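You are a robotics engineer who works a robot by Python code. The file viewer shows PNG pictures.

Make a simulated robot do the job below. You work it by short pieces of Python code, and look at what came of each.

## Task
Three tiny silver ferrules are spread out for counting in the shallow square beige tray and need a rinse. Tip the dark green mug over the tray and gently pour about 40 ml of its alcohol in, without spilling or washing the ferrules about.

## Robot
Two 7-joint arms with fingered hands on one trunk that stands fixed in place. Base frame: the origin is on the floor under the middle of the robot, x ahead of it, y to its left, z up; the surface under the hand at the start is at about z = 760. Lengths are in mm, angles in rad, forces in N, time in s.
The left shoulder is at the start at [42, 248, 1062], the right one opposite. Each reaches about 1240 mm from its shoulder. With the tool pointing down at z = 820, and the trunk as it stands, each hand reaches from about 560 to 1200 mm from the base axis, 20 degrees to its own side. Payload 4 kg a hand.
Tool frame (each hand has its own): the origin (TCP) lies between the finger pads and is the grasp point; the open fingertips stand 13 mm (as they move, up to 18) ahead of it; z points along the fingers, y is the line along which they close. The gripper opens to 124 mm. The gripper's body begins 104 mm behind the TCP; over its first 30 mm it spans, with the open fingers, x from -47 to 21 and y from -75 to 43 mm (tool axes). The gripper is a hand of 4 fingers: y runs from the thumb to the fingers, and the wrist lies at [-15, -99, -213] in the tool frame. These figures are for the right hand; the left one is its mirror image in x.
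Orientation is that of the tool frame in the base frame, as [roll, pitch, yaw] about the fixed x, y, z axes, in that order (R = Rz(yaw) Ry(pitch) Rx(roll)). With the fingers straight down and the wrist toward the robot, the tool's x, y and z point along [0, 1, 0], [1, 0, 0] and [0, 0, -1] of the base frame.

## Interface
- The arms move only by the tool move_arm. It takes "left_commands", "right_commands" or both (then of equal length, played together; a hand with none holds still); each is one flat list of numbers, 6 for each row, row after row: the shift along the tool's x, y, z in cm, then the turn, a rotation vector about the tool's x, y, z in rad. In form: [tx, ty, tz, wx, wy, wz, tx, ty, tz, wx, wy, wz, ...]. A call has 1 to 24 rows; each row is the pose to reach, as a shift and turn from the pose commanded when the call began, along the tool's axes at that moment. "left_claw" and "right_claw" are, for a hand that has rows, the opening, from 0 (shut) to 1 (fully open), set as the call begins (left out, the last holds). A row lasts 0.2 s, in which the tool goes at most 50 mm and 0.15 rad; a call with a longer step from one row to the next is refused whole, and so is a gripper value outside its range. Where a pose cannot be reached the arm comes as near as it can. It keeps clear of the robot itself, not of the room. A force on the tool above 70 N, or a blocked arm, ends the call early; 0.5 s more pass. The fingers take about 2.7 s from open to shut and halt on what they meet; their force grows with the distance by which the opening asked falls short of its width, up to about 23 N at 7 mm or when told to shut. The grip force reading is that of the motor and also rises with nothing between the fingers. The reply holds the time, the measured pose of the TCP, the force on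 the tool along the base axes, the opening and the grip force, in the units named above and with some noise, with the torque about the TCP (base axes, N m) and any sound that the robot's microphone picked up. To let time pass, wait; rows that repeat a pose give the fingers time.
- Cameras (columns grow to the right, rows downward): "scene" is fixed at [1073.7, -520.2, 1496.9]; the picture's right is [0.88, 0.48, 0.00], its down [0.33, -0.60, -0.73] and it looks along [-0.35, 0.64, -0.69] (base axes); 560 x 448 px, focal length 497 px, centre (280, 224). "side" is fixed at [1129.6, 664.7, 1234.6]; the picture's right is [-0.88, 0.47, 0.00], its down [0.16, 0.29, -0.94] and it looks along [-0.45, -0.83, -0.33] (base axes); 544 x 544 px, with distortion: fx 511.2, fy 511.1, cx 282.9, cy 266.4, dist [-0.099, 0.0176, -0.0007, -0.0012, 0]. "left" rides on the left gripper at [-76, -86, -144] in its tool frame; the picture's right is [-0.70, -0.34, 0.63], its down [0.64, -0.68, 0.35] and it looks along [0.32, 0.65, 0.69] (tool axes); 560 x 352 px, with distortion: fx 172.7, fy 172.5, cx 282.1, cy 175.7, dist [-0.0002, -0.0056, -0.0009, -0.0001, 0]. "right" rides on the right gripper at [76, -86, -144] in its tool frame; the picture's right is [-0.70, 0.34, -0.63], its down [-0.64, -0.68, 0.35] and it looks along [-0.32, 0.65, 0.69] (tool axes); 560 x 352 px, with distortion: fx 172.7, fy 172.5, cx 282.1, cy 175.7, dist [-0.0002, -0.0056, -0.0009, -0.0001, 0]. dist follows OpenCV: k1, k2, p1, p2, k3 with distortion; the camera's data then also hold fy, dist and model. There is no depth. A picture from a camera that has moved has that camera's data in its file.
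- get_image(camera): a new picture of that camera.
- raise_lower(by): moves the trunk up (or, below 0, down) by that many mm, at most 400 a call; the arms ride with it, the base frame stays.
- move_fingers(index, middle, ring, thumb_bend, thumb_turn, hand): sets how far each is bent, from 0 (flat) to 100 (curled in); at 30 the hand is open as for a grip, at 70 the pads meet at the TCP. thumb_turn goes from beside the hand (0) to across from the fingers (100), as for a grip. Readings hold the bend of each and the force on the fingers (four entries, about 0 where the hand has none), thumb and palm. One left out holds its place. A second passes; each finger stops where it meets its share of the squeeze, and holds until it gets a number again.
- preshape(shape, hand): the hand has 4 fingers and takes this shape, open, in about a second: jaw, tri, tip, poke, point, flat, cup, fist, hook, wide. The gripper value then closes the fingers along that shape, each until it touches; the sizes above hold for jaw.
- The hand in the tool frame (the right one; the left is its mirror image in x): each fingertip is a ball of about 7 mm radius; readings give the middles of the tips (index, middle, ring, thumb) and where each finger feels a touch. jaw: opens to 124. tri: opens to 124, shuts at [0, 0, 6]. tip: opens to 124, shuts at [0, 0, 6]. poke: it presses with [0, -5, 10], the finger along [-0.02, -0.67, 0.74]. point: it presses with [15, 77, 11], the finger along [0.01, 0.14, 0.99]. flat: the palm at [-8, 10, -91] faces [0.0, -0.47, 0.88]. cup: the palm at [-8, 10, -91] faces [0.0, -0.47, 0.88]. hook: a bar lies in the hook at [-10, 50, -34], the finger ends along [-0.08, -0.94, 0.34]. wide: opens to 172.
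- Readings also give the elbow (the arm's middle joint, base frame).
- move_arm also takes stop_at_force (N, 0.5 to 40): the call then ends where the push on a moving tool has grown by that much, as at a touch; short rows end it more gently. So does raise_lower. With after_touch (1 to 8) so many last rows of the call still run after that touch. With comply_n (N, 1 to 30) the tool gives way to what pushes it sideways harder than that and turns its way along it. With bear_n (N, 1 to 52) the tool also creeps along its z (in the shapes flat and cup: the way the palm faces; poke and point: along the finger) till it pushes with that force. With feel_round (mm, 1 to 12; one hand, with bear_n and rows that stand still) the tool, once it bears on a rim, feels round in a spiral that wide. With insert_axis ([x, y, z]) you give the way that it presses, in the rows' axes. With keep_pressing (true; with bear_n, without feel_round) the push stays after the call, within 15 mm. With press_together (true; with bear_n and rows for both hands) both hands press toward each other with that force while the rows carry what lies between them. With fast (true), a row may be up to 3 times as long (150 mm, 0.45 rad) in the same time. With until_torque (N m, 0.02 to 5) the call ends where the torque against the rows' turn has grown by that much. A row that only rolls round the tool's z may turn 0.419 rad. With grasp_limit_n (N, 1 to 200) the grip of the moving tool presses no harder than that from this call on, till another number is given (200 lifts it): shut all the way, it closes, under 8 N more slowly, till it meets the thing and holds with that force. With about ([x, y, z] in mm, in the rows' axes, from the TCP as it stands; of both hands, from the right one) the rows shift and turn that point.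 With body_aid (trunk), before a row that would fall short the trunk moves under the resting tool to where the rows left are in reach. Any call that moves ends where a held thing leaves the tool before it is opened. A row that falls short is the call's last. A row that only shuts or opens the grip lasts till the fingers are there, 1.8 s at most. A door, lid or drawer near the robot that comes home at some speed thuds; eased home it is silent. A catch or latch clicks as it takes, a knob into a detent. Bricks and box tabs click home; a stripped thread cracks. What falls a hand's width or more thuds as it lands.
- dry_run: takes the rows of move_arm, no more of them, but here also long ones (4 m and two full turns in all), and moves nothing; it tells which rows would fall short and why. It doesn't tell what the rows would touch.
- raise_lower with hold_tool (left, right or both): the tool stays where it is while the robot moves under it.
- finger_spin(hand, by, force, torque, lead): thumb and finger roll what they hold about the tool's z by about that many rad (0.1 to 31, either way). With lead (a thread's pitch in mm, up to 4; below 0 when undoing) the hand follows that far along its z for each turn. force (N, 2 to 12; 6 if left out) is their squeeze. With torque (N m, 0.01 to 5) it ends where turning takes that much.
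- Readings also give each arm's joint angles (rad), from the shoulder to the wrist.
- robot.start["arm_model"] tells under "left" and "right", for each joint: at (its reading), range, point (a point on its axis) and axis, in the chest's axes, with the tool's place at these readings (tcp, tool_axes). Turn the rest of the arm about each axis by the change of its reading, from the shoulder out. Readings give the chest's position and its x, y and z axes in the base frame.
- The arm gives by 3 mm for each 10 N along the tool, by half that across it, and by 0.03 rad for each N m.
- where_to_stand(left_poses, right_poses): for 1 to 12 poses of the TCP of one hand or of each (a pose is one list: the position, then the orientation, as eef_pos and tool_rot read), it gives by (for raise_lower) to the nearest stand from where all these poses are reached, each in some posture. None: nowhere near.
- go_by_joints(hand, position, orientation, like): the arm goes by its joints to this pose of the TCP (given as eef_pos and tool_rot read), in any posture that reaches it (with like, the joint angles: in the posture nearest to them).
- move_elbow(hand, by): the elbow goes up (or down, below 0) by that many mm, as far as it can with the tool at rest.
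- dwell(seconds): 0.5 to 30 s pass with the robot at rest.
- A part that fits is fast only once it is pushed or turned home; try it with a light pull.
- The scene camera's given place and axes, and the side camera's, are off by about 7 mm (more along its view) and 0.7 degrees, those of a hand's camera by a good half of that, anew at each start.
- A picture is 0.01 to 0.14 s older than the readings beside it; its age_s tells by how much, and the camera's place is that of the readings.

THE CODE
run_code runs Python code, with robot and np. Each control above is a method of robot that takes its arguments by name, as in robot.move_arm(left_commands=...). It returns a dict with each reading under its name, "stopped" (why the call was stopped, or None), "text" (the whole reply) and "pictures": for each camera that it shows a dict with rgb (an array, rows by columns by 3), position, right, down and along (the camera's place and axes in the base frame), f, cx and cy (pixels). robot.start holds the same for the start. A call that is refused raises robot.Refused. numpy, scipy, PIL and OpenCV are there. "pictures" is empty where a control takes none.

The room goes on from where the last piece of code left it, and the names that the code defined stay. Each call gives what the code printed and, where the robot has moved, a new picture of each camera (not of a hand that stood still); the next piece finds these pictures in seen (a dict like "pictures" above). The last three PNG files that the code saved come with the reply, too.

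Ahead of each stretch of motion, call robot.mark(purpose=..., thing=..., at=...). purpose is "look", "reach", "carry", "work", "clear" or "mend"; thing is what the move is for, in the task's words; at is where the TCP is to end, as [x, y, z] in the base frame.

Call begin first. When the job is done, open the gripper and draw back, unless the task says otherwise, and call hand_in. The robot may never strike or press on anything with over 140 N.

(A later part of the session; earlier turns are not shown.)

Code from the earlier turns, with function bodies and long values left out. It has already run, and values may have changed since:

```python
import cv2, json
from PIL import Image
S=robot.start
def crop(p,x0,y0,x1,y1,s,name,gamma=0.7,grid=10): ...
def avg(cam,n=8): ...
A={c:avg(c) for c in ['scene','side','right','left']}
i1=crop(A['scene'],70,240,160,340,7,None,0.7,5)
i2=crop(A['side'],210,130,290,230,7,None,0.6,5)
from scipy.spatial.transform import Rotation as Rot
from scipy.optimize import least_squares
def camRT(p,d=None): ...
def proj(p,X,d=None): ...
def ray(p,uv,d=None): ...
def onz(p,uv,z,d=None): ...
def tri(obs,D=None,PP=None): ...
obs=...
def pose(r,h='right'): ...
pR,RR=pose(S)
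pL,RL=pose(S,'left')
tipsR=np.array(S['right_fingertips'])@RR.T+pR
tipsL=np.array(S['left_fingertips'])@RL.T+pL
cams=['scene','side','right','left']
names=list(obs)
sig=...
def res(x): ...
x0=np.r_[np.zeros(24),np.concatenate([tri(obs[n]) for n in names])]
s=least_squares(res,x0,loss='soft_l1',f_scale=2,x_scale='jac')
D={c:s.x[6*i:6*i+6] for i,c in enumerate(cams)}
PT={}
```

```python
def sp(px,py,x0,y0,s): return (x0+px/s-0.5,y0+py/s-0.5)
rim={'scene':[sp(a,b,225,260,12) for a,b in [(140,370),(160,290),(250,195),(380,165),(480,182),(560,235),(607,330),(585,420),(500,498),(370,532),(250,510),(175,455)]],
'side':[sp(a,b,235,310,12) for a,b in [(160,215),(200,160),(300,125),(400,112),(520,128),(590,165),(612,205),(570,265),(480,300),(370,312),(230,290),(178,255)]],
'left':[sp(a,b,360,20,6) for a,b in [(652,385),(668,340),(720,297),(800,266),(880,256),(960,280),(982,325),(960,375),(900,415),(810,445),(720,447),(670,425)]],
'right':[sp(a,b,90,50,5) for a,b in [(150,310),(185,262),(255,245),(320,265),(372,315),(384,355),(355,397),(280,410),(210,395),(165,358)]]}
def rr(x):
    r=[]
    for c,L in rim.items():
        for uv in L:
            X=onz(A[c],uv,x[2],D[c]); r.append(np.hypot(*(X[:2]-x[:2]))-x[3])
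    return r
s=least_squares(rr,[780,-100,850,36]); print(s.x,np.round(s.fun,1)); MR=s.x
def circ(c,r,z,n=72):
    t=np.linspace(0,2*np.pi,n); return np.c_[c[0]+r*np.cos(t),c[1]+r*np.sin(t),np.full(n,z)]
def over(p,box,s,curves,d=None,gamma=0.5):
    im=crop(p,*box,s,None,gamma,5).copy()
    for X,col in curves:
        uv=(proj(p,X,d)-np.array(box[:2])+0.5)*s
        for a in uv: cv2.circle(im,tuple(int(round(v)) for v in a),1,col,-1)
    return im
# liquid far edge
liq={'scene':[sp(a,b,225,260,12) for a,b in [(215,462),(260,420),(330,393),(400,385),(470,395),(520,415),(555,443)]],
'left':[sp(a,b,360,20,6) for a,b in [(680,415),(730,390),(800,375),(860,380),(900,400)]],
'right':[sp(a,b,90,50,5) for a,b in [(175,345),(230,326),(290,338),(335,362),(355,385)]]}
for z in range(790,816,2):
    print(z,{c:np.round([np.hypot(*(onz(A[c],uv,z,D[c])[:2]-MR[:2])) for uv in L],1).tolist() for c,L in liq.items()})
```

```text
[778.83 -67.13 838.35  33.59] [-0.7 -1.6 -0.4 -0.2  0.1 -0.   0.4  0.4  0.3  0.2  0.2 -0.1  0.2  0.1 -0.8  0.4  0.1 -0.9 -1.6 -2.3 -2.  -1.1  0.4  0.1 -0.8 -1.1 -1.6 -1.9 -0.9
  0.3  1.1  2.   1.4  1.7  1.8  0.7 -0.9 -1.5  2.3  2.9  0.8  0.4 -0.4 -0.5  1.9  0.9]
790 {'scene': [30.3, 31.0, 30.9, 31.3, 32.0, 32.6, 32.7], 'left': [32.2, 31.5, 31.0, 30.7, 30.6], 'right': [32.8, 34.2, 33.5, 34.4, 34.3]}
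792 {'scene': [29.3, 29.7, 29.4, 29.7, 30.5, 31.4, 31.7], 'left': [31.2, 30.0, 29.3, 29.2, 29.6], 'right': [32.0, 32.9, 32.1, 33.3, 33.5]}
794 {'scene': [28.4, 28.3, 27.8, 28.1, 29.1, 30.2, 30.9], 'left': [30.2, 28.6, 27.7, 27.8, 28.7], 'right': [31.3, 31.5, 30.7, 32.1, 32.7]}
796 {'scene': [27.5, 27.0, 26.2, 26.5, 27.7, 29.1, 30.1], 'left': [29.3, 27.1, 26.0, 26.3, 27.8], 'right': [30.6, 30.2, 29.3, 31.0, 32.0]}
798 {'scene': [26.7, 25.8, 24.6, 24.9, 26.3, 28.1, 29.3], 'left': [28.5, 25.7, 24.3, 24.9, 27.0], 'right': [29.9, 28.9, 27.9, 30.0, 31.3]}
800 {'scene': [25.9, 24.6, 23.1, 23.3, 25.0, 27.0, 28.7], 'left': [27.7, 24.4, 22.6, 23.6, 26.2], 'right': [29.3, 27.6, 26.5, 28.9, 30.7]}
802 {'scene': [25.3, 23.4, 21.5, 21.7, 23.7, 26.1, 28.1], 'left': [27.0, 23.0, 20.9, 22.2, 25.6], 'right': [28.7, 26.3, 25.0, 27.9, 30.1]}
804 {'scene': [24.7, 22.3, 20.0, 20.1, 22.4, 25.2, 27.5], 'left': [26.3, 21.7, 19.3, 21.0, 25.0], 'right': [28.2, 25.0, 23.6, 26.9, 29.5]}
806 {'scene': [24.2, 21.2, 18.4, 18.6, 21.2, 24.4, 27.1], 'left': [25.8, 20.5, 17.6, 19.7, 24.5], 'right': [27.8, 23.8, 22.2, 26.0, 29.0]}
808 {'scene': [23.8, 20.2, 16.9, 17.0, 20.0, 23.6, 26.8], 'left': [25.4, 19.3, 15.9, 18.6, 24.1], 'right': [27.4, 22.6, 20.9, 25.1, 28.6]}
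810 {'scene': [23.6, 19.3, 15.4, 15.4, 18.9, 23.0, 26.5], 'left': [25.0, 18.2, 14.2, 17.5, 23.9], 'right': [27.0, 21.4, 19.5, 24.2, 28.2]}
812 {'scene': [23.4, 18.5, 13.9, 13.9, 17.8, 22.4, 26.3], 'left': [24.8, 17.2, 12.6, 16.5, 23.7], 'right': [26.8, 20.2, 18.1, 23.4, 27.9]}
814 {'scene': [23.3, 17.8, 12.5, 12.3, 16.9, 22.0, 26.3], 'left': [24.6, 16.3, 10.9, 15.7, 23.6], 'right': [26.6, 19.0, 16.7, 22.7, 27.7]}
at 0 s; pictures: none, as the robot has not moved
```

```python
def res2(x):
    r=list(res(x[:-4])); m=x[-4:]; DD={c:x[6*i:6*i+6] for i,c in enumerate(cams)}
    for c,L in rim.items():
        cv_=proj(A[c],circ(m,m[3],m[2],720),DD[c]); cen=cv_.mean(0)
        for uv in L:
            dd=np.linalg.norm(cv_-uv,axis=1); i=dd.argmin(); t=cv_[(i+1)%719]-cv_[i-1 if i>0 else 718]; t/=np.linalg.norm(t)
            r.append((t[0]*(uv[1]-cv_[i,1])-t[1]*(uv[0]-cv_[i,0]))/0.5)
    return np.array(r)
x0=np.r_[np.concatenate([D[c] for c in cams]),np.concatenate([PT[n] for n in names]),MR]
s=least_squares(res2,x0,loss='soft_l1',f_scale=2,x_scale='jac',max_nfev=30)
D={c:s.x[6*i:6*i+6] for i,c in enumerate(cams)}; MR=s.x[-4:]
for c in cams: print(c,D[c][:3],np.degrees(D[c][3:]))
for n,X in zip(names,s.x[24:-4].reshape(-1,3)): PT[n]=X; print(n,X)
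print(MR, np.round(s.fun[-46:]*.5,1))
cv=[(circ(MR,MR[3],MR[2]),(255,0,0)),(circ(MR,36,795),(0,255,0)),(circ(MR,35,815),(0,255,255)),(circ(MR,36,778),(255,255,0)),(circ(MR,28,761),(255,0,255))]
i1=over(A['scene'],(225,260,295,340),8,cv,D['scene']); i2=over(A['side'],(235,310,305,390),8,cv,D['side'])
i3=over(A['right'],(110,85,180,165),8,cv,D['right']); i4=over(A['left'],(460,45,530,125),8,cv,D['left'])
Image.fromarray(np.vstack([np.hstack([i1,i2]),np.hstack([i3,i4])])).save('a.png')
for z in range(786,800,2):
    print(z,{c:np.round([np.hypot(*(onz(A[c],uv,z,D[c])[:2]-MR[:2])) for uv in L],1).tolist() for c,L in liq.items()})
print('handle',tri(dict(scene=(243,320),right=(171.5,137),left=(516,59)),D))
```

```text
scene [-4.77 -0.61 -9.72] [-0.06 -0.08 -0.07]
side [-4.87  2.71  2.61] [-0.07  0.34  0.08]
right [-2.19 -1.59 -1.57] [-0.56  0.24  0.17]
left [ 0.14 -0.34 -1.85] [ 0.39 -0.25  0.14]
f1 [1007.6   -79.75  793.17]
f2 [1045.97  -57.8   792.62]
f3 [1046.24  -97.49  792.58]
tA [985.85 -40.87 802.94]
tB [1064.64  -36.82  803.5 ]
tC [1068.35 -115.7   803.07]
tD [ 989.86 -119.42  802.98]
pick [960.68 -97.83 783.31]
tr1 [953.07 -39.06 784.63]
tr2 [873.94 -45.02 783.24]
tr3 [930.05  16.55 785.55]
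bc [ 908.11 -193.47  781.26]
lampA [ 931.28 -207.62 1082.57]
lampB [ 978.07 -203.54 1081.36]
lampC [ 916.78  261.99 1091.98]
lampD [ 965.17  261.82 1092.57]
ball [ 946.49   47.35 1104.08]
filetip [743.34 111.31 760.06]
[777.8  -67.31 837.26  33.65] [-0.2 -0.6  0.1  0.1  0.1 -0.1  0.1 -0.  -0.1 -0.   0.1  0.  -0.1 -0.2 -0.3  0.   0.  -0.3 -0.6 -0.6 -0.4 -0.2  0.1 -0.1 -0.2 -0.  -0.1 -0.3 -0.
  0.2  0.3  0.5 -0.1  0.1  0.5  0.4 -0.5 -0.8  1.   1.1  0.2  0.  -0.4 -0.3  1.   0.7]
786 {'scene': [32.3, 33.5, 33.6, 33.9, 34.2, 34.4, 34.0], 'left': [34.9, 34.8, 34.5, 33.6, 32.5], 'right': [34.3, 36.2, 35.5, 35.9, 35.3]}
788 {'scene': [31.3, 32.1, 32.0, 32.3, 32.7, 33.1, 33.0], 'left': [33.8, 33.3, 32.8, 32.1, 31.4], 'right': [33.4, 34.9, 34.0, 34.7, 34.4]}
790 {'scene': [30.3, 30.8, 30.5, 30.7, 31.2, 31.9, 32.0], 'left': [32.7, 31.8, 31.1, 30.6, 30.3], 'right': [32.6, 33.5, 32.6, 33.6, 33.6]}
792 {'scene': [29.3, 29.4, 28.9, 29.1, 29.8, 30.7, 31.1], 'left': [31.7, 30.4, 29.4, 29.1, 29.2], 'right': [31.9, 32.2, 31.2, 32.4, 32.8]}
794 {'scene': [28.4, 28.1, 27.3, 27.5, 28.4, 29.6, 30.3], 'left': [30.7, 28.9, 27.8, 27.6, 28.3], 'right': [31.1, 30.9, 29.8, 31.3, 32.0]}
796 {'scene': [27.6, 26.9, 25.7, 25.9, 27.0, 28.5, 29.5], 'left': [29.8, 27.5, 26.1, 26.1, 27.3], 'right': [30.5, 29.6, 28.4, 30.2, 31.3]}
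798 {'scene': [26.8, 25.6, 24.2, 24.3, 25.6, 27.4, 28.8], 'left': [29.0, 26.2, 24.4, 24.7, 26.5], 'right': [29.8, 28.3, 27.0, 29.1, 30.7]}
handle [ 786.89 -121.36  821.81]
at 0 s; pictures: a.png
```

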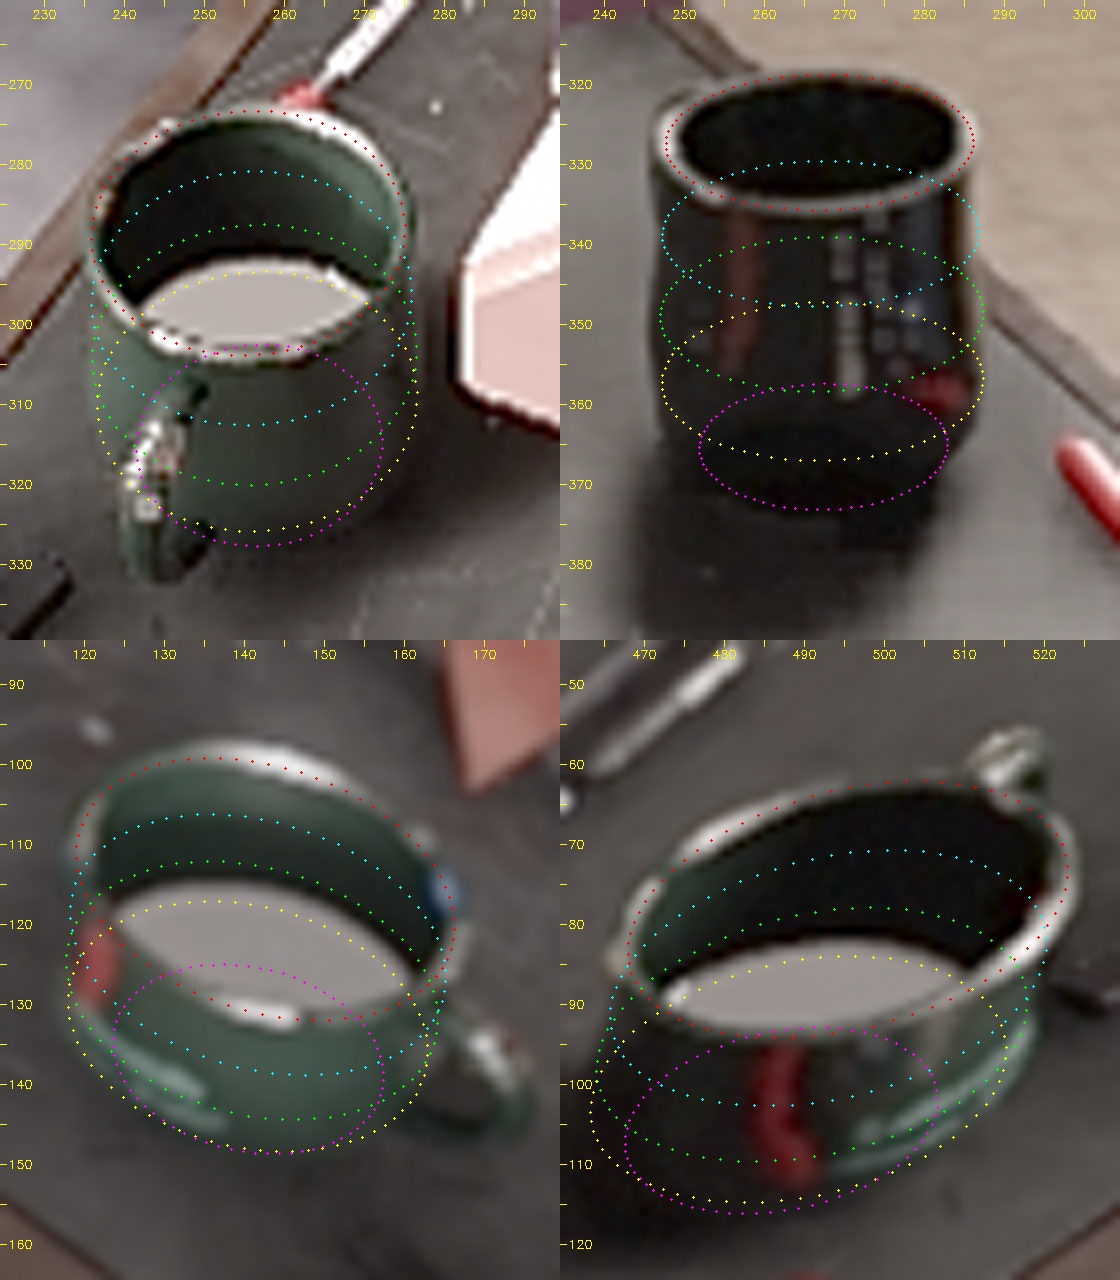

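```python
crop(A['right'],170,0,400,190,4.5,'a.png',0.9,10)
crop(A['left'],220,0,440,190,4.5,'b.png',0.8,10)
def plane_x(p,uv,ax,val,d):
    C,v=ray(p,uv,d); return C+v*(val-C[ax])/v[ax]
print('lamp lower corners (scene end)',[plane_x(A['scene'],uv,1,-207,D['scene']) for uv in [(282.5,308),(361,338.5)]])
print('lamp lower corners (side end)',[plane_x(A['side'],uv,1,262,D['side']) for uv in [(215,317),(310,296)]])
print('grey thing',[onz(A['scene'],uv,783,D['scene']) for uv in [(298,320),(328,332),(298,314)]], proj(A['scene'],np.array([PT['tr1'],PT['tr2'],PT['tr3']]),D['scene']))
print('cap',tri(dict(side=(177,394.5),right=(179.5,71.5),left=(388.5,87)),D))
print('jack',tri(dict(side=(298,401),right=(80,76),left=(419,145)),D))
print('file handle',tri(dict(side=(298,367),right=(103,133),left=(491,129)),D))
print('bench edge',[onz(A['scene'],uv,760,D['scene']) for uv in [(225,297),(250,266),(150,392)]])
print('tray floor corner',tri(dict(side=(139.5,368.3),left=(418.5,49.5)),D))
print('device',onz(A['scene'],(492,412),760,D['scene']),onz(A['scene'],(525,370),790,D['scene']))
print(S['text'][:50], S['left_ft_force'],S['left_torque'])
```

```text
lamp lower corners (scene end) [array([ 903.88, -207.  , 1023.44]), array([1003.18, -207.  , 1030.02])]
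lamp lower corners (side end) [array([ 990.43,  262.  , 1037.13]), array([ 890.84,  262.  , 1038.28])]
grey thing [array([855.61, -56.32, 783.  ]), array([912.22, -54.17, 783.  ]), array([849.82, -44.82, 783.  ])] [[353.58 334.44]
 [310.22 319.32]
 [353.4  305.83]]
cap [964.42   3.31 795.81]
jack [792.15  73.01 772.71]
file handle [734.25 -28.88 763.91]
bench edge [array([703.71, -59.66, 760.  ]), array([705.22,  30.  , 760.  ]), array([ 702.29, -278.8 ,  760.  ])]
tray floor corner [ 995.94 -112.88  790.43]
device [1192.62  -52.87  760.  ] [1220.26   24.59  790.  ]
t: 0.0
left_eef_pos: [677.2, 290.1, 1083.6]
left_t [-0.1, 0.1, 0.1] [-0.01, 0.0, -0.01]
at 0 s; pictures: a.png, b.png
```

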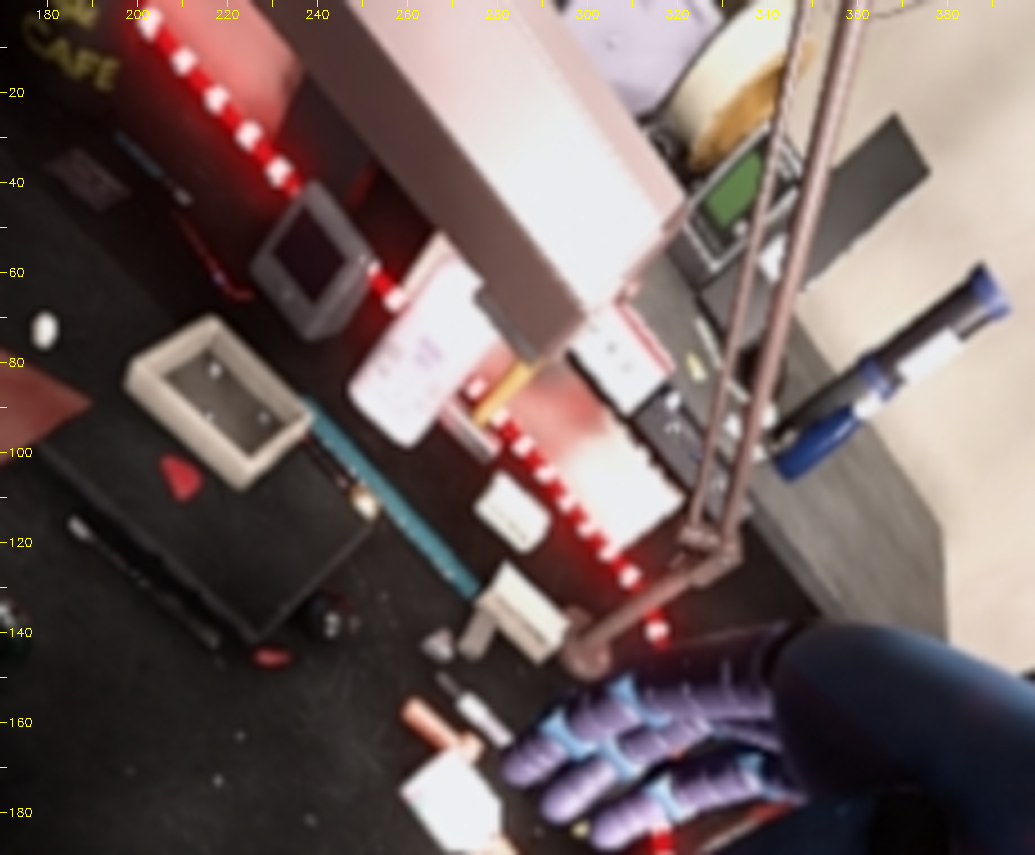

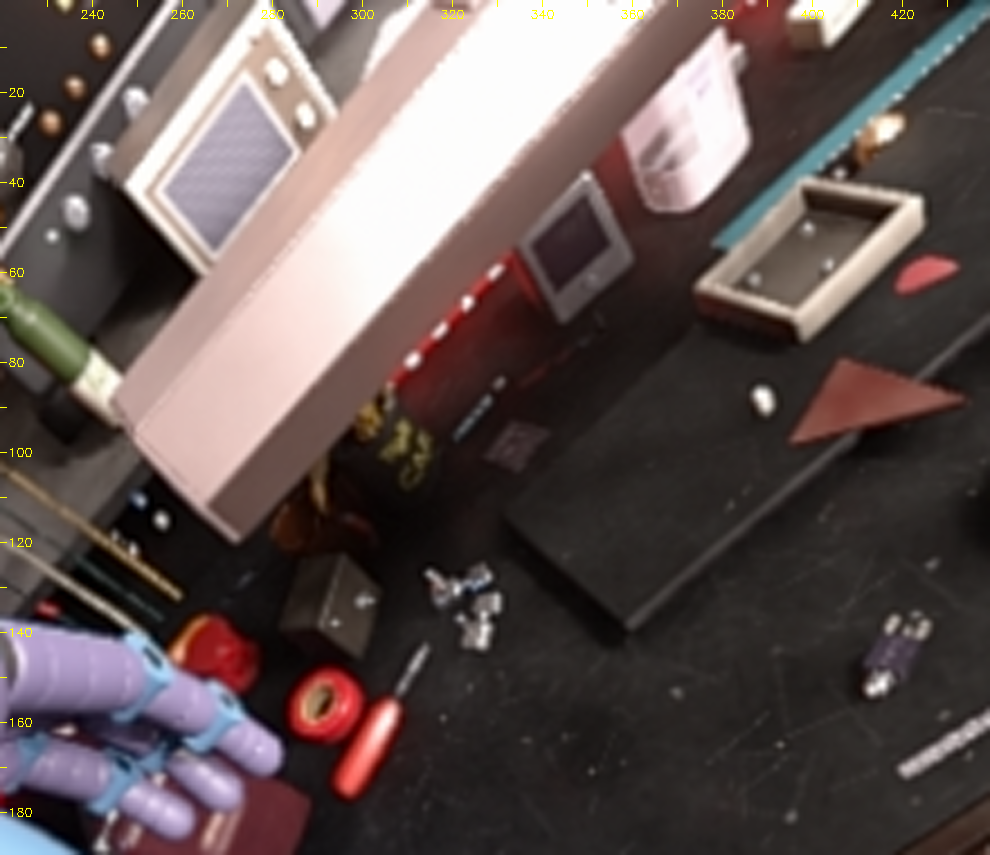

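```python
from scipy.spatial.transform import Slerp
rad=np.radians
def Rz(a): return Rot.from_euler('z',a,degrees=True).as_matrix()
def Rside(az,al):
    az,al=rad(az),rad(al); z=np.array([np.cos(az)*np.cos(al),np.sin(az)*np.cos(al),-np.sin(al)]); y=np.array([-np.sin(az),np.cos(az),0]); return np.c_[np.cross(y,z),y,z]
def rows(cur,poses):
    p0,R0=cur; out=[]
    for p,R in poses: out+=list(R0.T@(p-p0)/10)+list(Rot.from_matrix(R0.T@R).as_rotvec())
    return [float(v) for v in out]
def steps(cur,poses):
    L=[cur]+list(poses); return max(np.linalg.norm(b[0]-a[0]) for a,b in zip(L,L[1:])),max(Rot.from_matrix(a[1].T@b[1]).magnitude() for a,b in zip(L,L[1:]))
def ease(n):
    t=np.arange(1,n+1)/n; return (1-np.cos(np.pi*t))/2
def slerp(R0,R1,s): return R0@Rot.from_rotvec(Rot.from_matrix(R0.T@R1).as_rotvec()*s).as_matrix()
def bez(P,s):
    P=[np.array(p,float) for p in P]
    while len(P)>1: P=[a*(1-s)+b*s for a,b in zip(P,P[1:])]
    return P[0]
def eul(R): return Rot.from_matrix(R).as_euler('xyz').tolist()
AZ,AL,PSI=-98,20,50
Rg=Rside(AZ,AL); MC=np.array([778,-67.3,837.3]); pg=np.array([778,-67.3,805.])
azp=AZ-PSI
def pourpose(lip,th,az=-90,Rg_=None,pg_=None,rl=34.5):
    Rg_=Rg if Rg_ is None else Rg_; pg_=pg if pg_ is None else pg_
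    lip0=MC+rl*np.array([np.cos(rad(azp)),np.sin(rad(azp)),0])
    ax=np.array([-np.sin(rad(az)),np.cos(rad(az)),0])
    Rm=Rot.from_rotvec(ax*rad(th)).as_matrix()@Rz(az-azp)
    return np.array(lip)+Rm@(pg_-lip0),Rm@Rg_
for th,lip in [(0,(1016,-30,885)),(40,(1016,-46,850)),(60,(1016,-50,825)),(80,(1016,-50,818))]:
    p,R=pourpose(lip,th); print(th,p,'wrist',p+R@[15,-99,-213],'cam',p+R@[-76,-86,-144],'thumb',p+R@[0,-42,7])
    print(robot.where_to_stand(left_poses=[list(p)+eul(R)])['text'])
cur=pose(S,'left')
p1=pg-105*Rg[:,2]
path=[(bez([cur[0],cur[0]+[40,-40,-90],p1-90*Rg[:,2]+[-10,0,20],p1],s),slerp(cur[1],Rg,s)) for s in ease(16)]
print(steps(cur,path))
print(robot.dry_run(left_commands=rows(cur,path+[(pg,Rg)]+[pourpose((1016,-30,885),0),pourpose((1016,-46,850),40),pourpose((1016,-50,825),60),pourpose((1016,-50,818),85)]))['text'])
```

```text
0 [1016.     4.5  852.7] wrist [795.11  60.62 911.45] cam [876.97   8.89 973.37] thumb [994.04 -31.9  850.31]
by: 0.0
40 [1016.      1.19  847.43] wrist [795.11   6.41 928.51] cam [876.97 -73.01 942.69] thumb [994.04 -25.16 822.2 ]
by: 0.0
60 [1016.     -4.78  838.73] wrist [795.11 -27.6  916.7 ] cam [ 876.97 -107.08  902.86] thumb [994.04 -20.91 806.01]
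by: -100.0
80 [1016.    -12.2   846.37] wrist [795.11 -60.32 911.83] cam [ 876.97 -130.27  871.65] thumb [994.04 -16.16 810.1 ]
by: -100.0
(np.float64(40.794068214084696), 0.11982601588214617)
every row is in reach
left fingertips at the last pose, as now bent (base frame): [[1066.0, -15.0, 901.0], [1061.0, 1.0, 903.0], [1054.0, 16.0, 909.0], [972.0, -18.0, 799.0]]
at 0 s; pictures: scene, side
```

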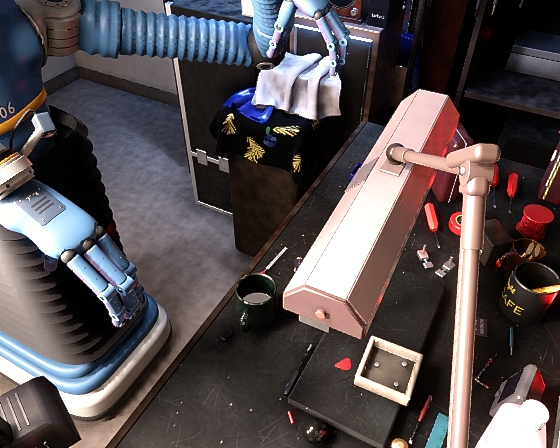

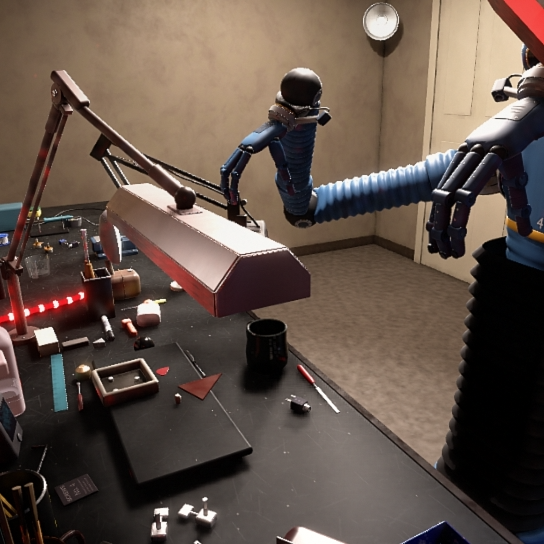

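```python
AM=S['arm_model']['left']; CH=np.array(S['chest position']); CA=np.array(S['chest axes']).T
def fk(q,ch=None,ca=None):
    ch=CH if ch is None else ch; ca=CA if ca is None else ca
    R=np.eye(3); t=np.zeros(3); pts=[]
    for i in range(7):
        a=np.array(AM['axis'][i]); a=a/np.linalg.norm(a); p=np.array(AM['point'][i])
        pts.append(ch+ca@(R@p+t))
        Ri=Rot.from_rotvec(a*(q[i]-AM['at'][i])).as_matrix()
        t=R@(p-Ri@p)+t; R=R@Ri
    return ch+ca@(R@np.array(AM['tcp'])+t), ca@R@np.array(AM['tool_axes']).T, np.array(pts)
q0=np.array(S['left_joint angles']); print(fk(q0))
lim=np.array(AM['range'])
def ik(p,R,q,ez=None,w=0.02):
    def f(x):
        a,b,pts=fk(x); r=list((a-p)/100)+list(Rot.from_matrix(b@R.T).as_rotvec()*3)+list(w*(x-q))
        if ez is not None: r.append((pts[3,2]-ez)/300)
        return r
    s=least_squares(f,np.clip(q,lim[:,0]+1e-4,lim[:,1]-1e-4),bounds=(lim[:,0],lim[:,1])); return s.x,np.linalg.norm(s.fun[:6])
q=q0.copy()
full=path+[(pg,Rg)]+[pourpose((1016,-30,885),0),pourpose((1016,-46,850),20),pourpose((1016,-46,850),40),pourpose((1016,-50,825),60),pourpose((1016,-50,818),80)]
for i,(p,R) in enumerate(full):
    q,e=ik(p,R,q)
    if i%3==0 or i>14: print(i,q,round(e,3),'elbow',fk(q)[2][3],'wrist',fk(q)[2][5])
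for ez in [750,850,950,1050]:
    q2,e=ik(*full[-1],q,ez,0.002); print(ez,q2,round(e,3),fk(q2)[2][3])
print(lim.T)
```

```text
(array([ 671.64,  290.62, 1089.93]), array([[ 0.,  1.,  0.],
       [ 1., -0.,  0.],
       [ 0.,  0., -1.]]), array([[  42.01,  162.89, 1061.82],
       [  42.03,  248.19, 1061.83],
       [ 147.81,  355.02, 1019.91],
       [ 417.6 ,  591.12,  947.32],
       [ 489.22,  510.87, 1062.95],
       [ 571.95,  305.63, 1302.87],
       [ 605.18,  305.61, 1259.01]]))
0 [ 1.33  0.75 -0.51  2.03  1.01 -2.    0.77] 0.0 elbow [416.63 590.07 941.17] wrist [ 579.97  306.63 1294.34]
3 [ 1.22  0.73 -0.45  2.02  1.03 -1.88  0.82] 0.0 elbow [406.83 582.17 897.08] wrist [ 601.37  321.39 1251.9 ]
6 [ 1.03  0.63 -0.36  1.96  1.05 -1.63  0.87] 0.0 elbow [391.68 543.97 812.78] wrist [ 647.19  323.88 1156.32]
9 [ 0.85  0.47 -0.31  1.86  1.08 -1.36  0.86] 0.0 elbow [370.   472.25 724.18] wrist [ 694.96  296.62 1032.89]
12 [ 0.74  0.33 -0.28  1.78  1.15 -1.16  0.79] 0.0 elbow [344.74 406.17 667.9 ] wrist [718.36 262.01 935.06]
15 [ 0.7   0.28 -0.26  1.75  1.19 -1.09  0.75] 0.0 elbow [332.79 381.2  650.08] wrist [722.15 247.68 899.73]
16 [ 0.67  0.17 -0.36  1.74  1.05 -1.02  0.79] 0.0 elbow [324.74 323.2  630.29] wrist [708.42 149.98 863.81]
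17 [ 0.81 -0.21 -0.12  1.47 -0.29 -0.86  1.51] 0.0 elbow [378.93 134.34 680.62] wrist [794.87  60.68 911.52]
18 [ 0.82 -0.17 -0.23  1.44 -0.44 -0.9   1.4 ] 0.0 elbow [386.96 154.21 682.4 ] wrist [794.87  30.1  905.91]
19 [ 0.87 -0.12 -0.34  1.44 -0.55 -0.98  1.23] 0.0 elbow [407.9  175.68 697.6 ] wrist [794.87   6.39 928.56]
20 [ 0.91 -0.08 -0.47  1.39 -0.66 -1.01  1.09] 0.0 elbow [420.22 190.68 707.65] wrist [794.87 -27.64 916.74]
21 [ 0.96 -0.05 -0.58  1.35 -0.76 -1.05  0.92] 0.0 elbow [436.55 200.8  724.36] wrist [794.87 -60.37 911.85]
750 [ 1.03  0.04 -0.74  1.35 -0.65 -1.13  1.03] 0.0 [459.79 245.05 750.  ]
850 [ 1.27  0.21 -1.17  1.35 -0.38 -1.29  1.32] 0.0 [512.23 324.39 850.  ]
950 [ 1.5   0.26 -1.53  1.35 -0.15 -1.35  1.57] 0.0 [541.49 347.18 950.  ]
1050 [ 1.72  0.23 -1.87  1.35  0.08 -1.36  1.81] 0.0 [ 556.07  334.14 1050.  ]
[[-1.15 -0.4  -2.57  0.03 -2.86 -2.01 -3.  ]
 [ 2.97  2.57  2.57  2.51  2.86  2.01  3.  ]]
at 0 s; pictures: none, as the robot has not moved
```

```python
robot.mark(purpose='reach',thing='dark green mug',at=pg.tolist())
r=robot.move_arm(left_commands=rows(cur,path),left_claw=0.82)
CMD=path[-1]
print(r['text']); print(pose(r,'left')[0]-CMD[0], Rot.from_matrix(pose(r,'left')[1]@CMD[1].T).as_rotvec()*57.3)
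```

```text
t: 4.4
left_eef_pos: [792.3, 31.4, 843.3]
left_tool_rot: [-3.128, 1.217, 1.447]
left_ft_force: [-0.1, 0.4, 0.3]
left_torque: [0.0, -0.01, -0.01]
left_width: 100.5
left_gripper_force: 0.0
left_shape: jaw
left_bend: [38.0, 37.0, 37.0, 38.0, 98.0]
left_finger forces: [0.0, 0.0, 0.1, 0.0, 0.0, 0.0]
left_fingertips: [[-8.0, 57.5, 4.7], [8.5, 57.3, 5.1], [25.0, 57.2, 0.1], [0.9, -59.8, 4.1]]
left_joint angles: [0.777, 0.466, -0.468, 1.765, 1.299, -0.899, 0.852]
left_elbow: [344.2, 468.8, 698.9]
right_eef_pos: [671.9, -294.4, 1028.4]
right_tool_rot: [-3.139, 0.0, 1.571]
right_ft_force: [0.0, 0.9, 0.1]
right_torque: [0.01, 0.01, 0.02]
right_width: 124.1
right_gripper_force: 0.0
right_shape: jaw
right_bend: [30.0, 30.0, 30.0, 30.0, 98.0]
right_finger forces: [0.0, 0.1, 0.0, 0.0, 0.1, 0.0]
right_fingertips: [[8.1, 69.1, 5.4], [-9.4, 69.7, 5.4], [-25.9, 69.3, -0.1], [0.1, -69.3, 1.2]]
right_joint angles: [1.236, 0.792, -0.501, 2.103, 0.974, -1.953, 0.78]
right_elbow: [390.1, -606.0, 911.2]
left joints allow a turn about the tool's z of: [3.316, -2.443]
trunk travel left (down, up): [-225.0, 253.0]
chest position: [8.6, -1.5, 1065.7]
chest axes: [[0.9873, 0.0001, -0.1589], [0.0, 1.0, 0.001], [0.1589, -0.0009, 0.9873]]
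[0.57 0.99 2.39] [0.3  0.23 0.18]
at 4 s; pictures: scene, left, side
```

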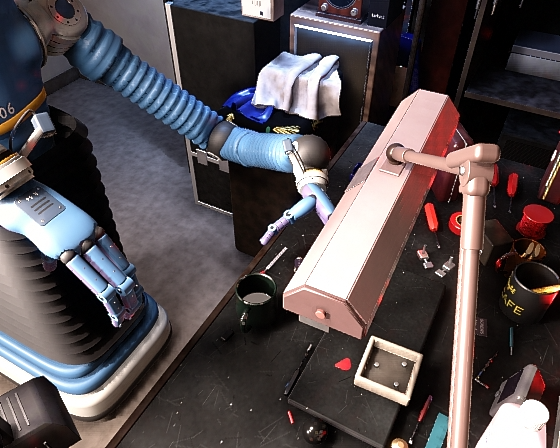

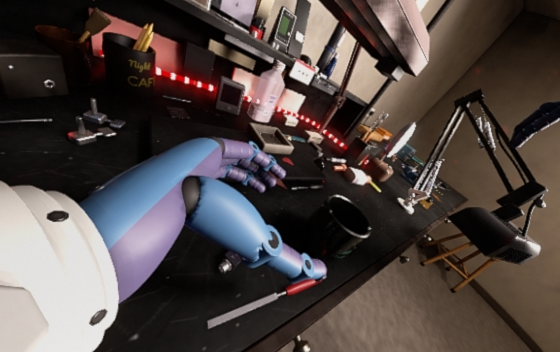

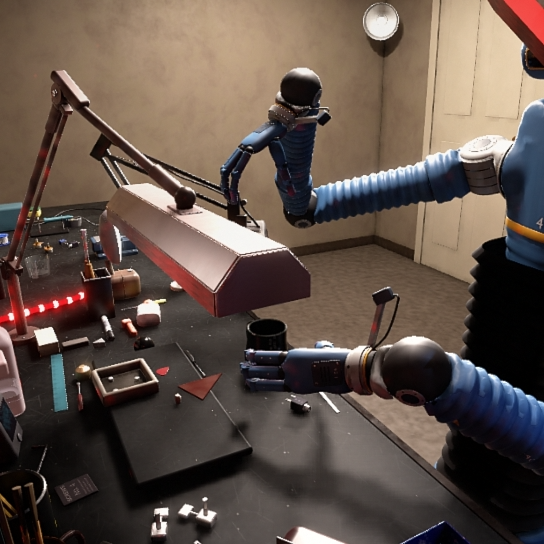

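```python
B={c:avg(c,6) for c in ['scene','side','left']}
rB=robot.get_image(camera='left'); print(rB.keys()); print({k:v for k,v in B['left'].items() if k!='rgb'})
pL,RL=pose(r,'left'); tips=np.array(r['left_fingertips'])@RL.T+pL; print(tips)
cv=[(circ(MR,MR[3],MR[2]),(255,0,0)),(circ(MR,36,785),(0,255,0)),(circ(MR,28,760),(255,0,255)),(np.array([PT[k] for k in ['tA','tB','tC','tD','tr1','tr2','tr3','filetip']]),(0,255,255)),(tips,(255,255,0))]
Image.fromarray(over(B['left'],(235,110,385,295),6,cv,D['left'],0.5)).save('a.png')
i1=over(B['scene'],(235,200,315,310),7,cv,D['scene'],0.7); i2=over(B['side'],(230,305,310,415),7,cv,D['side'],0.6)
Image.fromarray(np.hstack([i1,i2])).save('b.png')
print(proj(B['scene'],tips,D['scene']),proj(B['side'],tips,D['side']))
```

```text
dict_keys(['stopped', 'text', 'taken', 'pictures'])
{'position': array([722. , 153.1, 964.8]), 'right': array([-0.44, -0.78,  0.44]), 'down': array([-0.69, -0.01, -0.72]), 'along': array([ 0.57, -0.62, -0.54]), 'f': 172.7, 'cx': 282.1, 'cy': 175.7, 'fy': 172.5, 'dist': array([-0.  , -0.01, -0.  , -0.  ,  0.  ]), 'model': 'radial', 'age_s': 0.029}
[[848.31  16.46 848.91]
 [848.77  21.78 833.29]
 [850.02  32.12 819.54]
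 [732.57  36.04 841.32]]
[[313.84 266.08]
 [314.93 270.04]
 [317.61 271.53]
 [262.4  240.08]] [[250.   350.52]
 [251.4  360.96]
 [253.66 371.92]
 [320.16 343.62]]
at 4 s; pictures: a.png, b.png
```

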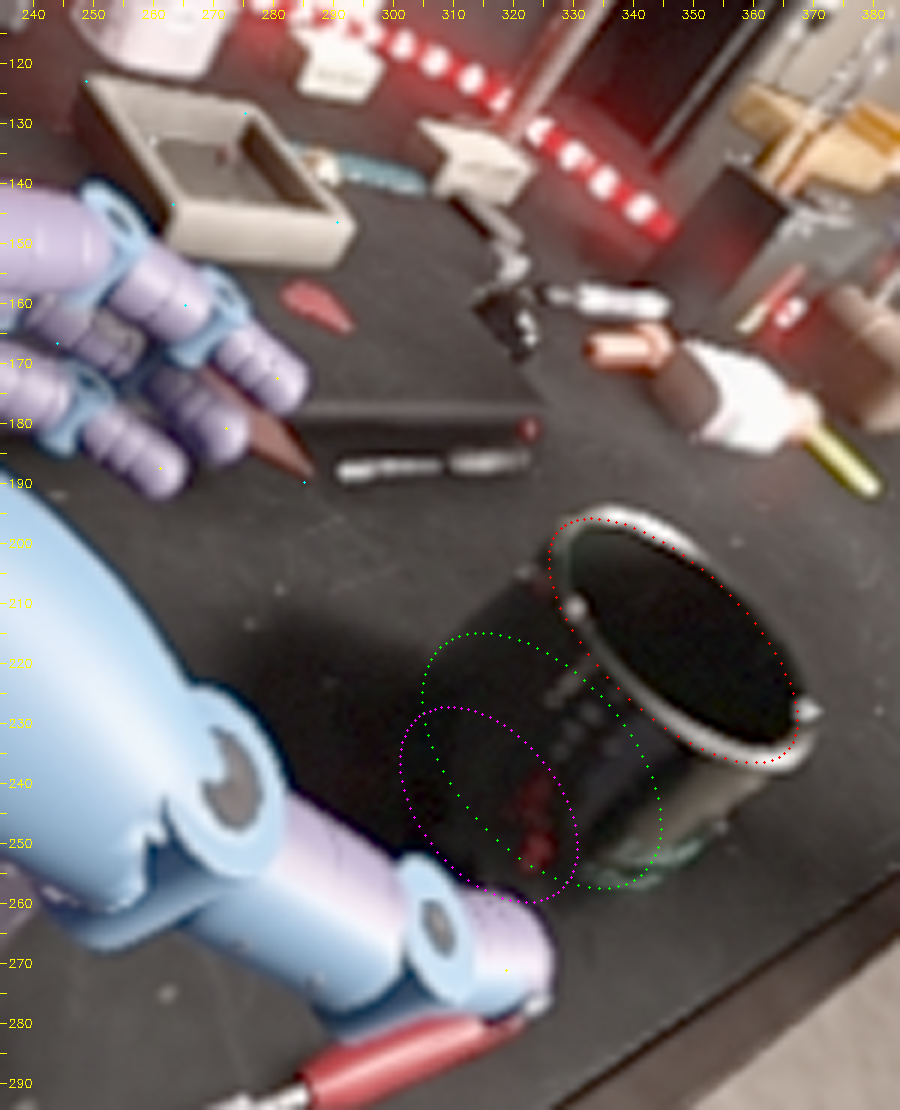

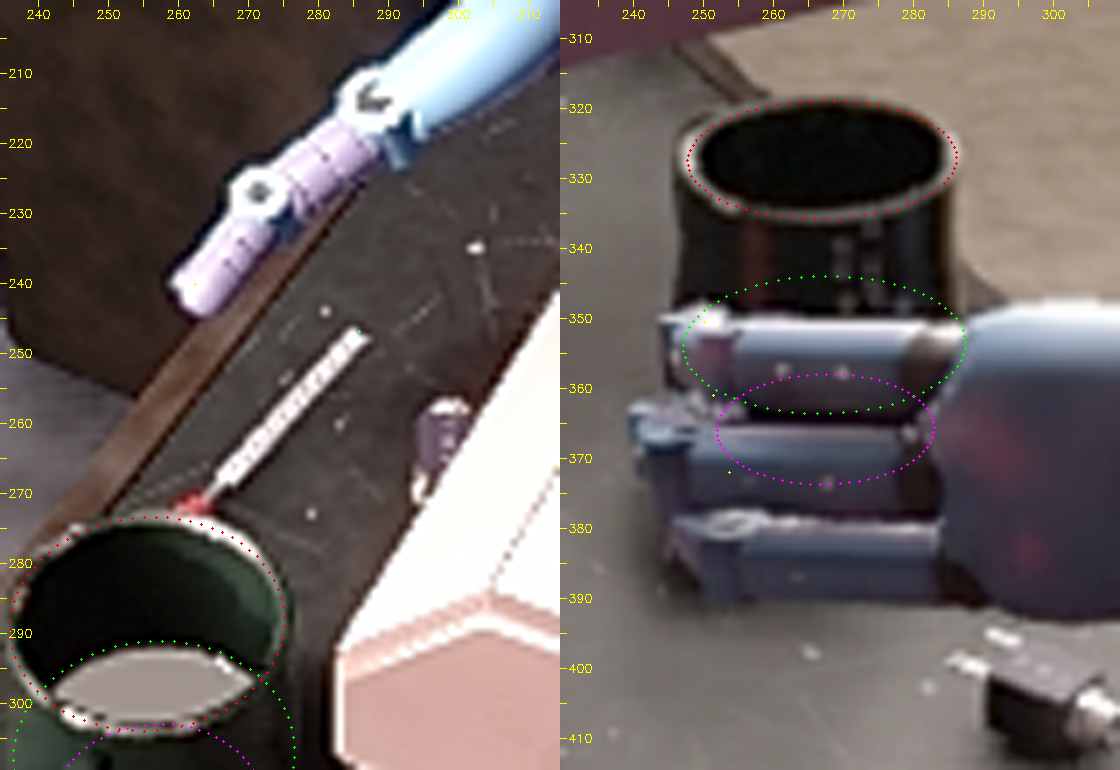

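```python
def go(poses,**kw):
    global CMD,r
    r=robot.move_arm(left_commands=rows(CMD,poses),**kw)
    if r['stopped']: print('STOPPED',r['stopped']); CMD=pose(r,'left')
    else: CMD=poses[-1]
    p,R=pose(r,'left')
    print('t',r['t'],'pos',p,'err',p-CMD[0],np.degrees(Rot.from_matrix(R@CMD[1].T).as_rotvec()),'F',r['left_ft_force'],'T',r['left_torque'],'w',r['left_width'],r['left_gripper_force'],r['left_finger forces'])
    for l in r['text'].split('\n'):
        if not l.startswith(('t:','left_','right_','trunk','chest','left joints')) or 'touch' in l or 'mean' in l: print('  ',l)
    return r
pg=np.array([777.5,-69,804.5])
p0=CMD[0]
go([(p0+(pg-p0)*s,Rg) for s in ease(7)])
if not r['stopped'] and np.linalg.norm(r['left_ft_force'])<2:
    go([(pg,Rg)]*2,left_claw=0.0)
print(r['text'])
```

```text
t 6.2 pos [780.1 -68.5 806.3] err [2.6 0.5 1.8] [-0.13  0.03  0.24] F [-0.4, 0.8, 0.5] T [0.01, 0.01, -0.03] w 100.5 0.0 [0.0, 0.1, 0.0, 0.1, 0.1, 0.1]
t 8.2 pos [780.1 -68.1 806.5] err [2.6 0.9 2. ] [-0.14 -0.07  0.24] F [-0.1, 0.8, 1.0] T [0.01, -0.09, 0.03] w 80.1 23.4 [12.9, 6.5, 3.2, 0.1, 21.8, 0.0]
   left_mean force: [-0.26, 0.52, 0.37]
   left_touch: [[-7.1, 39.3, 4.4], [9.2, 39.0, 6.1], [25.3, 36.9, 1.2], [-3.1, -29.2, -13.9]]
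   right_mean force: [0.13, 0.04, -0.14]
t: 8.2
left_eef_pos: [780.1, -68.1, 806.5]
left_tool_rot: [3.137, 1.224, 1.431]
left_ft_force: [-0.1, 0.8, 1.0]
left_mean force: [-0.26, 0.52, 0.37]
left_torque: [0.01, -0.09, 0.03]
left_width: 80.1
left_gripper_force: 23.4
left_shape: jaw
left_bend: [47.0, 46.0, 48.0, 42.0, 100.0]
left_finger forces: [12.9, 6.5, 3.2, 0.1, 21.8, 0.0]
left_fingertips: [[-7.9, 42.4, 5.1], [9.1, 44.3, 5.6], [25.1, 41.2, -0.3], [0.8, -44.9, 7.3]]
left_touch: [[-7.1, 39.3, 4.4], [9.2, 39.0, 6.1], [25.3, 36.9, 1.2], [-3.1, -29.2, -13.9]]
left_joint angles: [0.761, 0.353, -0.564, 1.756, 1.127, -0.827, 0.927]
left_elbow: [346.7, 407.6, 672.8]
right_eef_pos: [671.8, -294.5, 1028.5]
right_tool_rot: [-3.139, 0.0, 1.571]
right_ft_force: [-0.5, -0.2, 0.8]
right_mean force: [0.13, 0.04, -0.14]
right_torque: [0.04, -0.03, 0.0]
right_width: 124.1
right_gripper_force: 0.1
right_shape: jaw
right_bend: [30.0, 30.0, 30.0, 30.0, 98.0]
right_finger forces: [0.0, 0.0, 0.0, 0.0, 0.1, 0.0]
right_fingertips: [[8.1, 69.1, 5.4], [-9.4, 69.7, 5.4], [-25.9, 69.3, -0.1], [0.1, -69.3, 1.2]]
right_joint angles: [1.232, 0.792, -0.503, 2.103, 0.972, -1.951, 0.78]
right_elbow: [388.9, -608.3, 912.0]
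left joints allow a turn about the tool's z of: [3.491, -2.443]
trunk travel left (down, up): [-225.0, 253.0]
chest position: [6.9, -1.2, 1066.0]
chest axes: [[0.9875, 0.0002, -0.1577], [0.0, 1.0, 0.0014], [0.1577, -0.0014, 0.9875]]
at 8 s; pictures: scene, left, side
```

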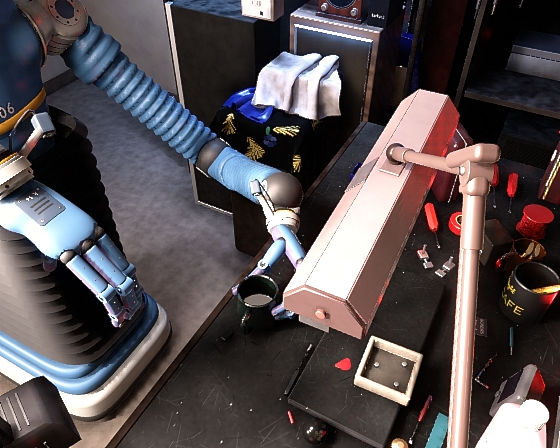

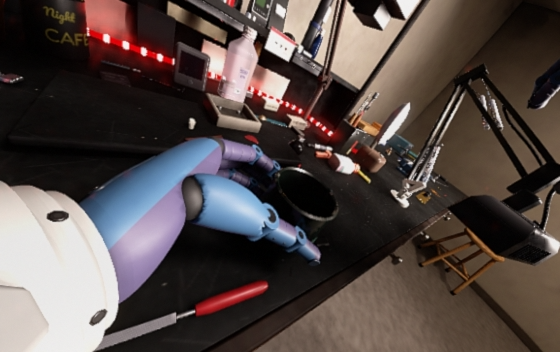

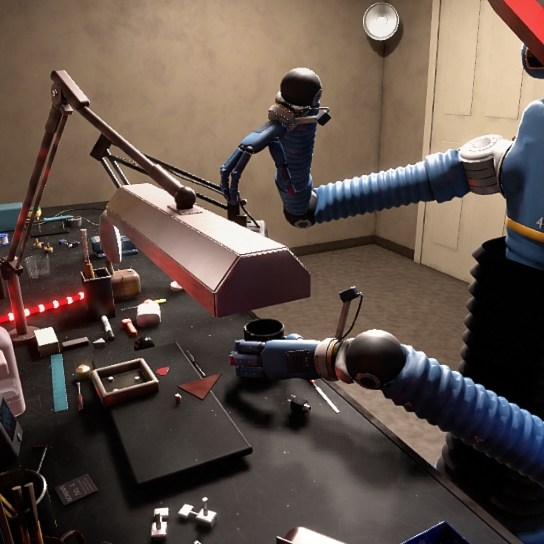

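```python
G={c:avg(c,6) for c in ['scene','side','left','right']}
rG=r; pG,RG=pose(r,'left'); tips=np.array(r['left_fingertips'])@RG.T+pG; print(tips); print(np.array(r['left_touch'])@RG.T+pG)
cv=[(circ(MR,MR[3],MR[2]),(255,0,0)),(tips,(255,255,0))]
Image.fromarray(over(G['left'],(240,130,360,280),7,cv,D['left'],0.5)).save('a.png')
i1=over(G['scene'],(225,255,300,340),8,cv,D['scene'],0.55); i2=over(G['side'],(225,305,295,390),8,cv,D['side'],0.55)
Image.fromarray(np.hstack([i1,i2])).save('b.png')
Image.fromarray(over(G['right'],(90,70,190,170),9,cv,D['right'],0.55)).save('c.png')
```

```text
[[821.09 -81.24 812.26]
 [823.72 -76.24 796.11]
 [822.15 -64.94 783.06]
 [734.73 -68.57 803.2 ]]
[[818.15 -79.9  811.74]
 [818.41 -75.96 795.84]
 [817.71 -65.69 782.36]
 [752.78 -52.25 814.09]]
at 8 s; pictures: a.png, b.png, c.png
```

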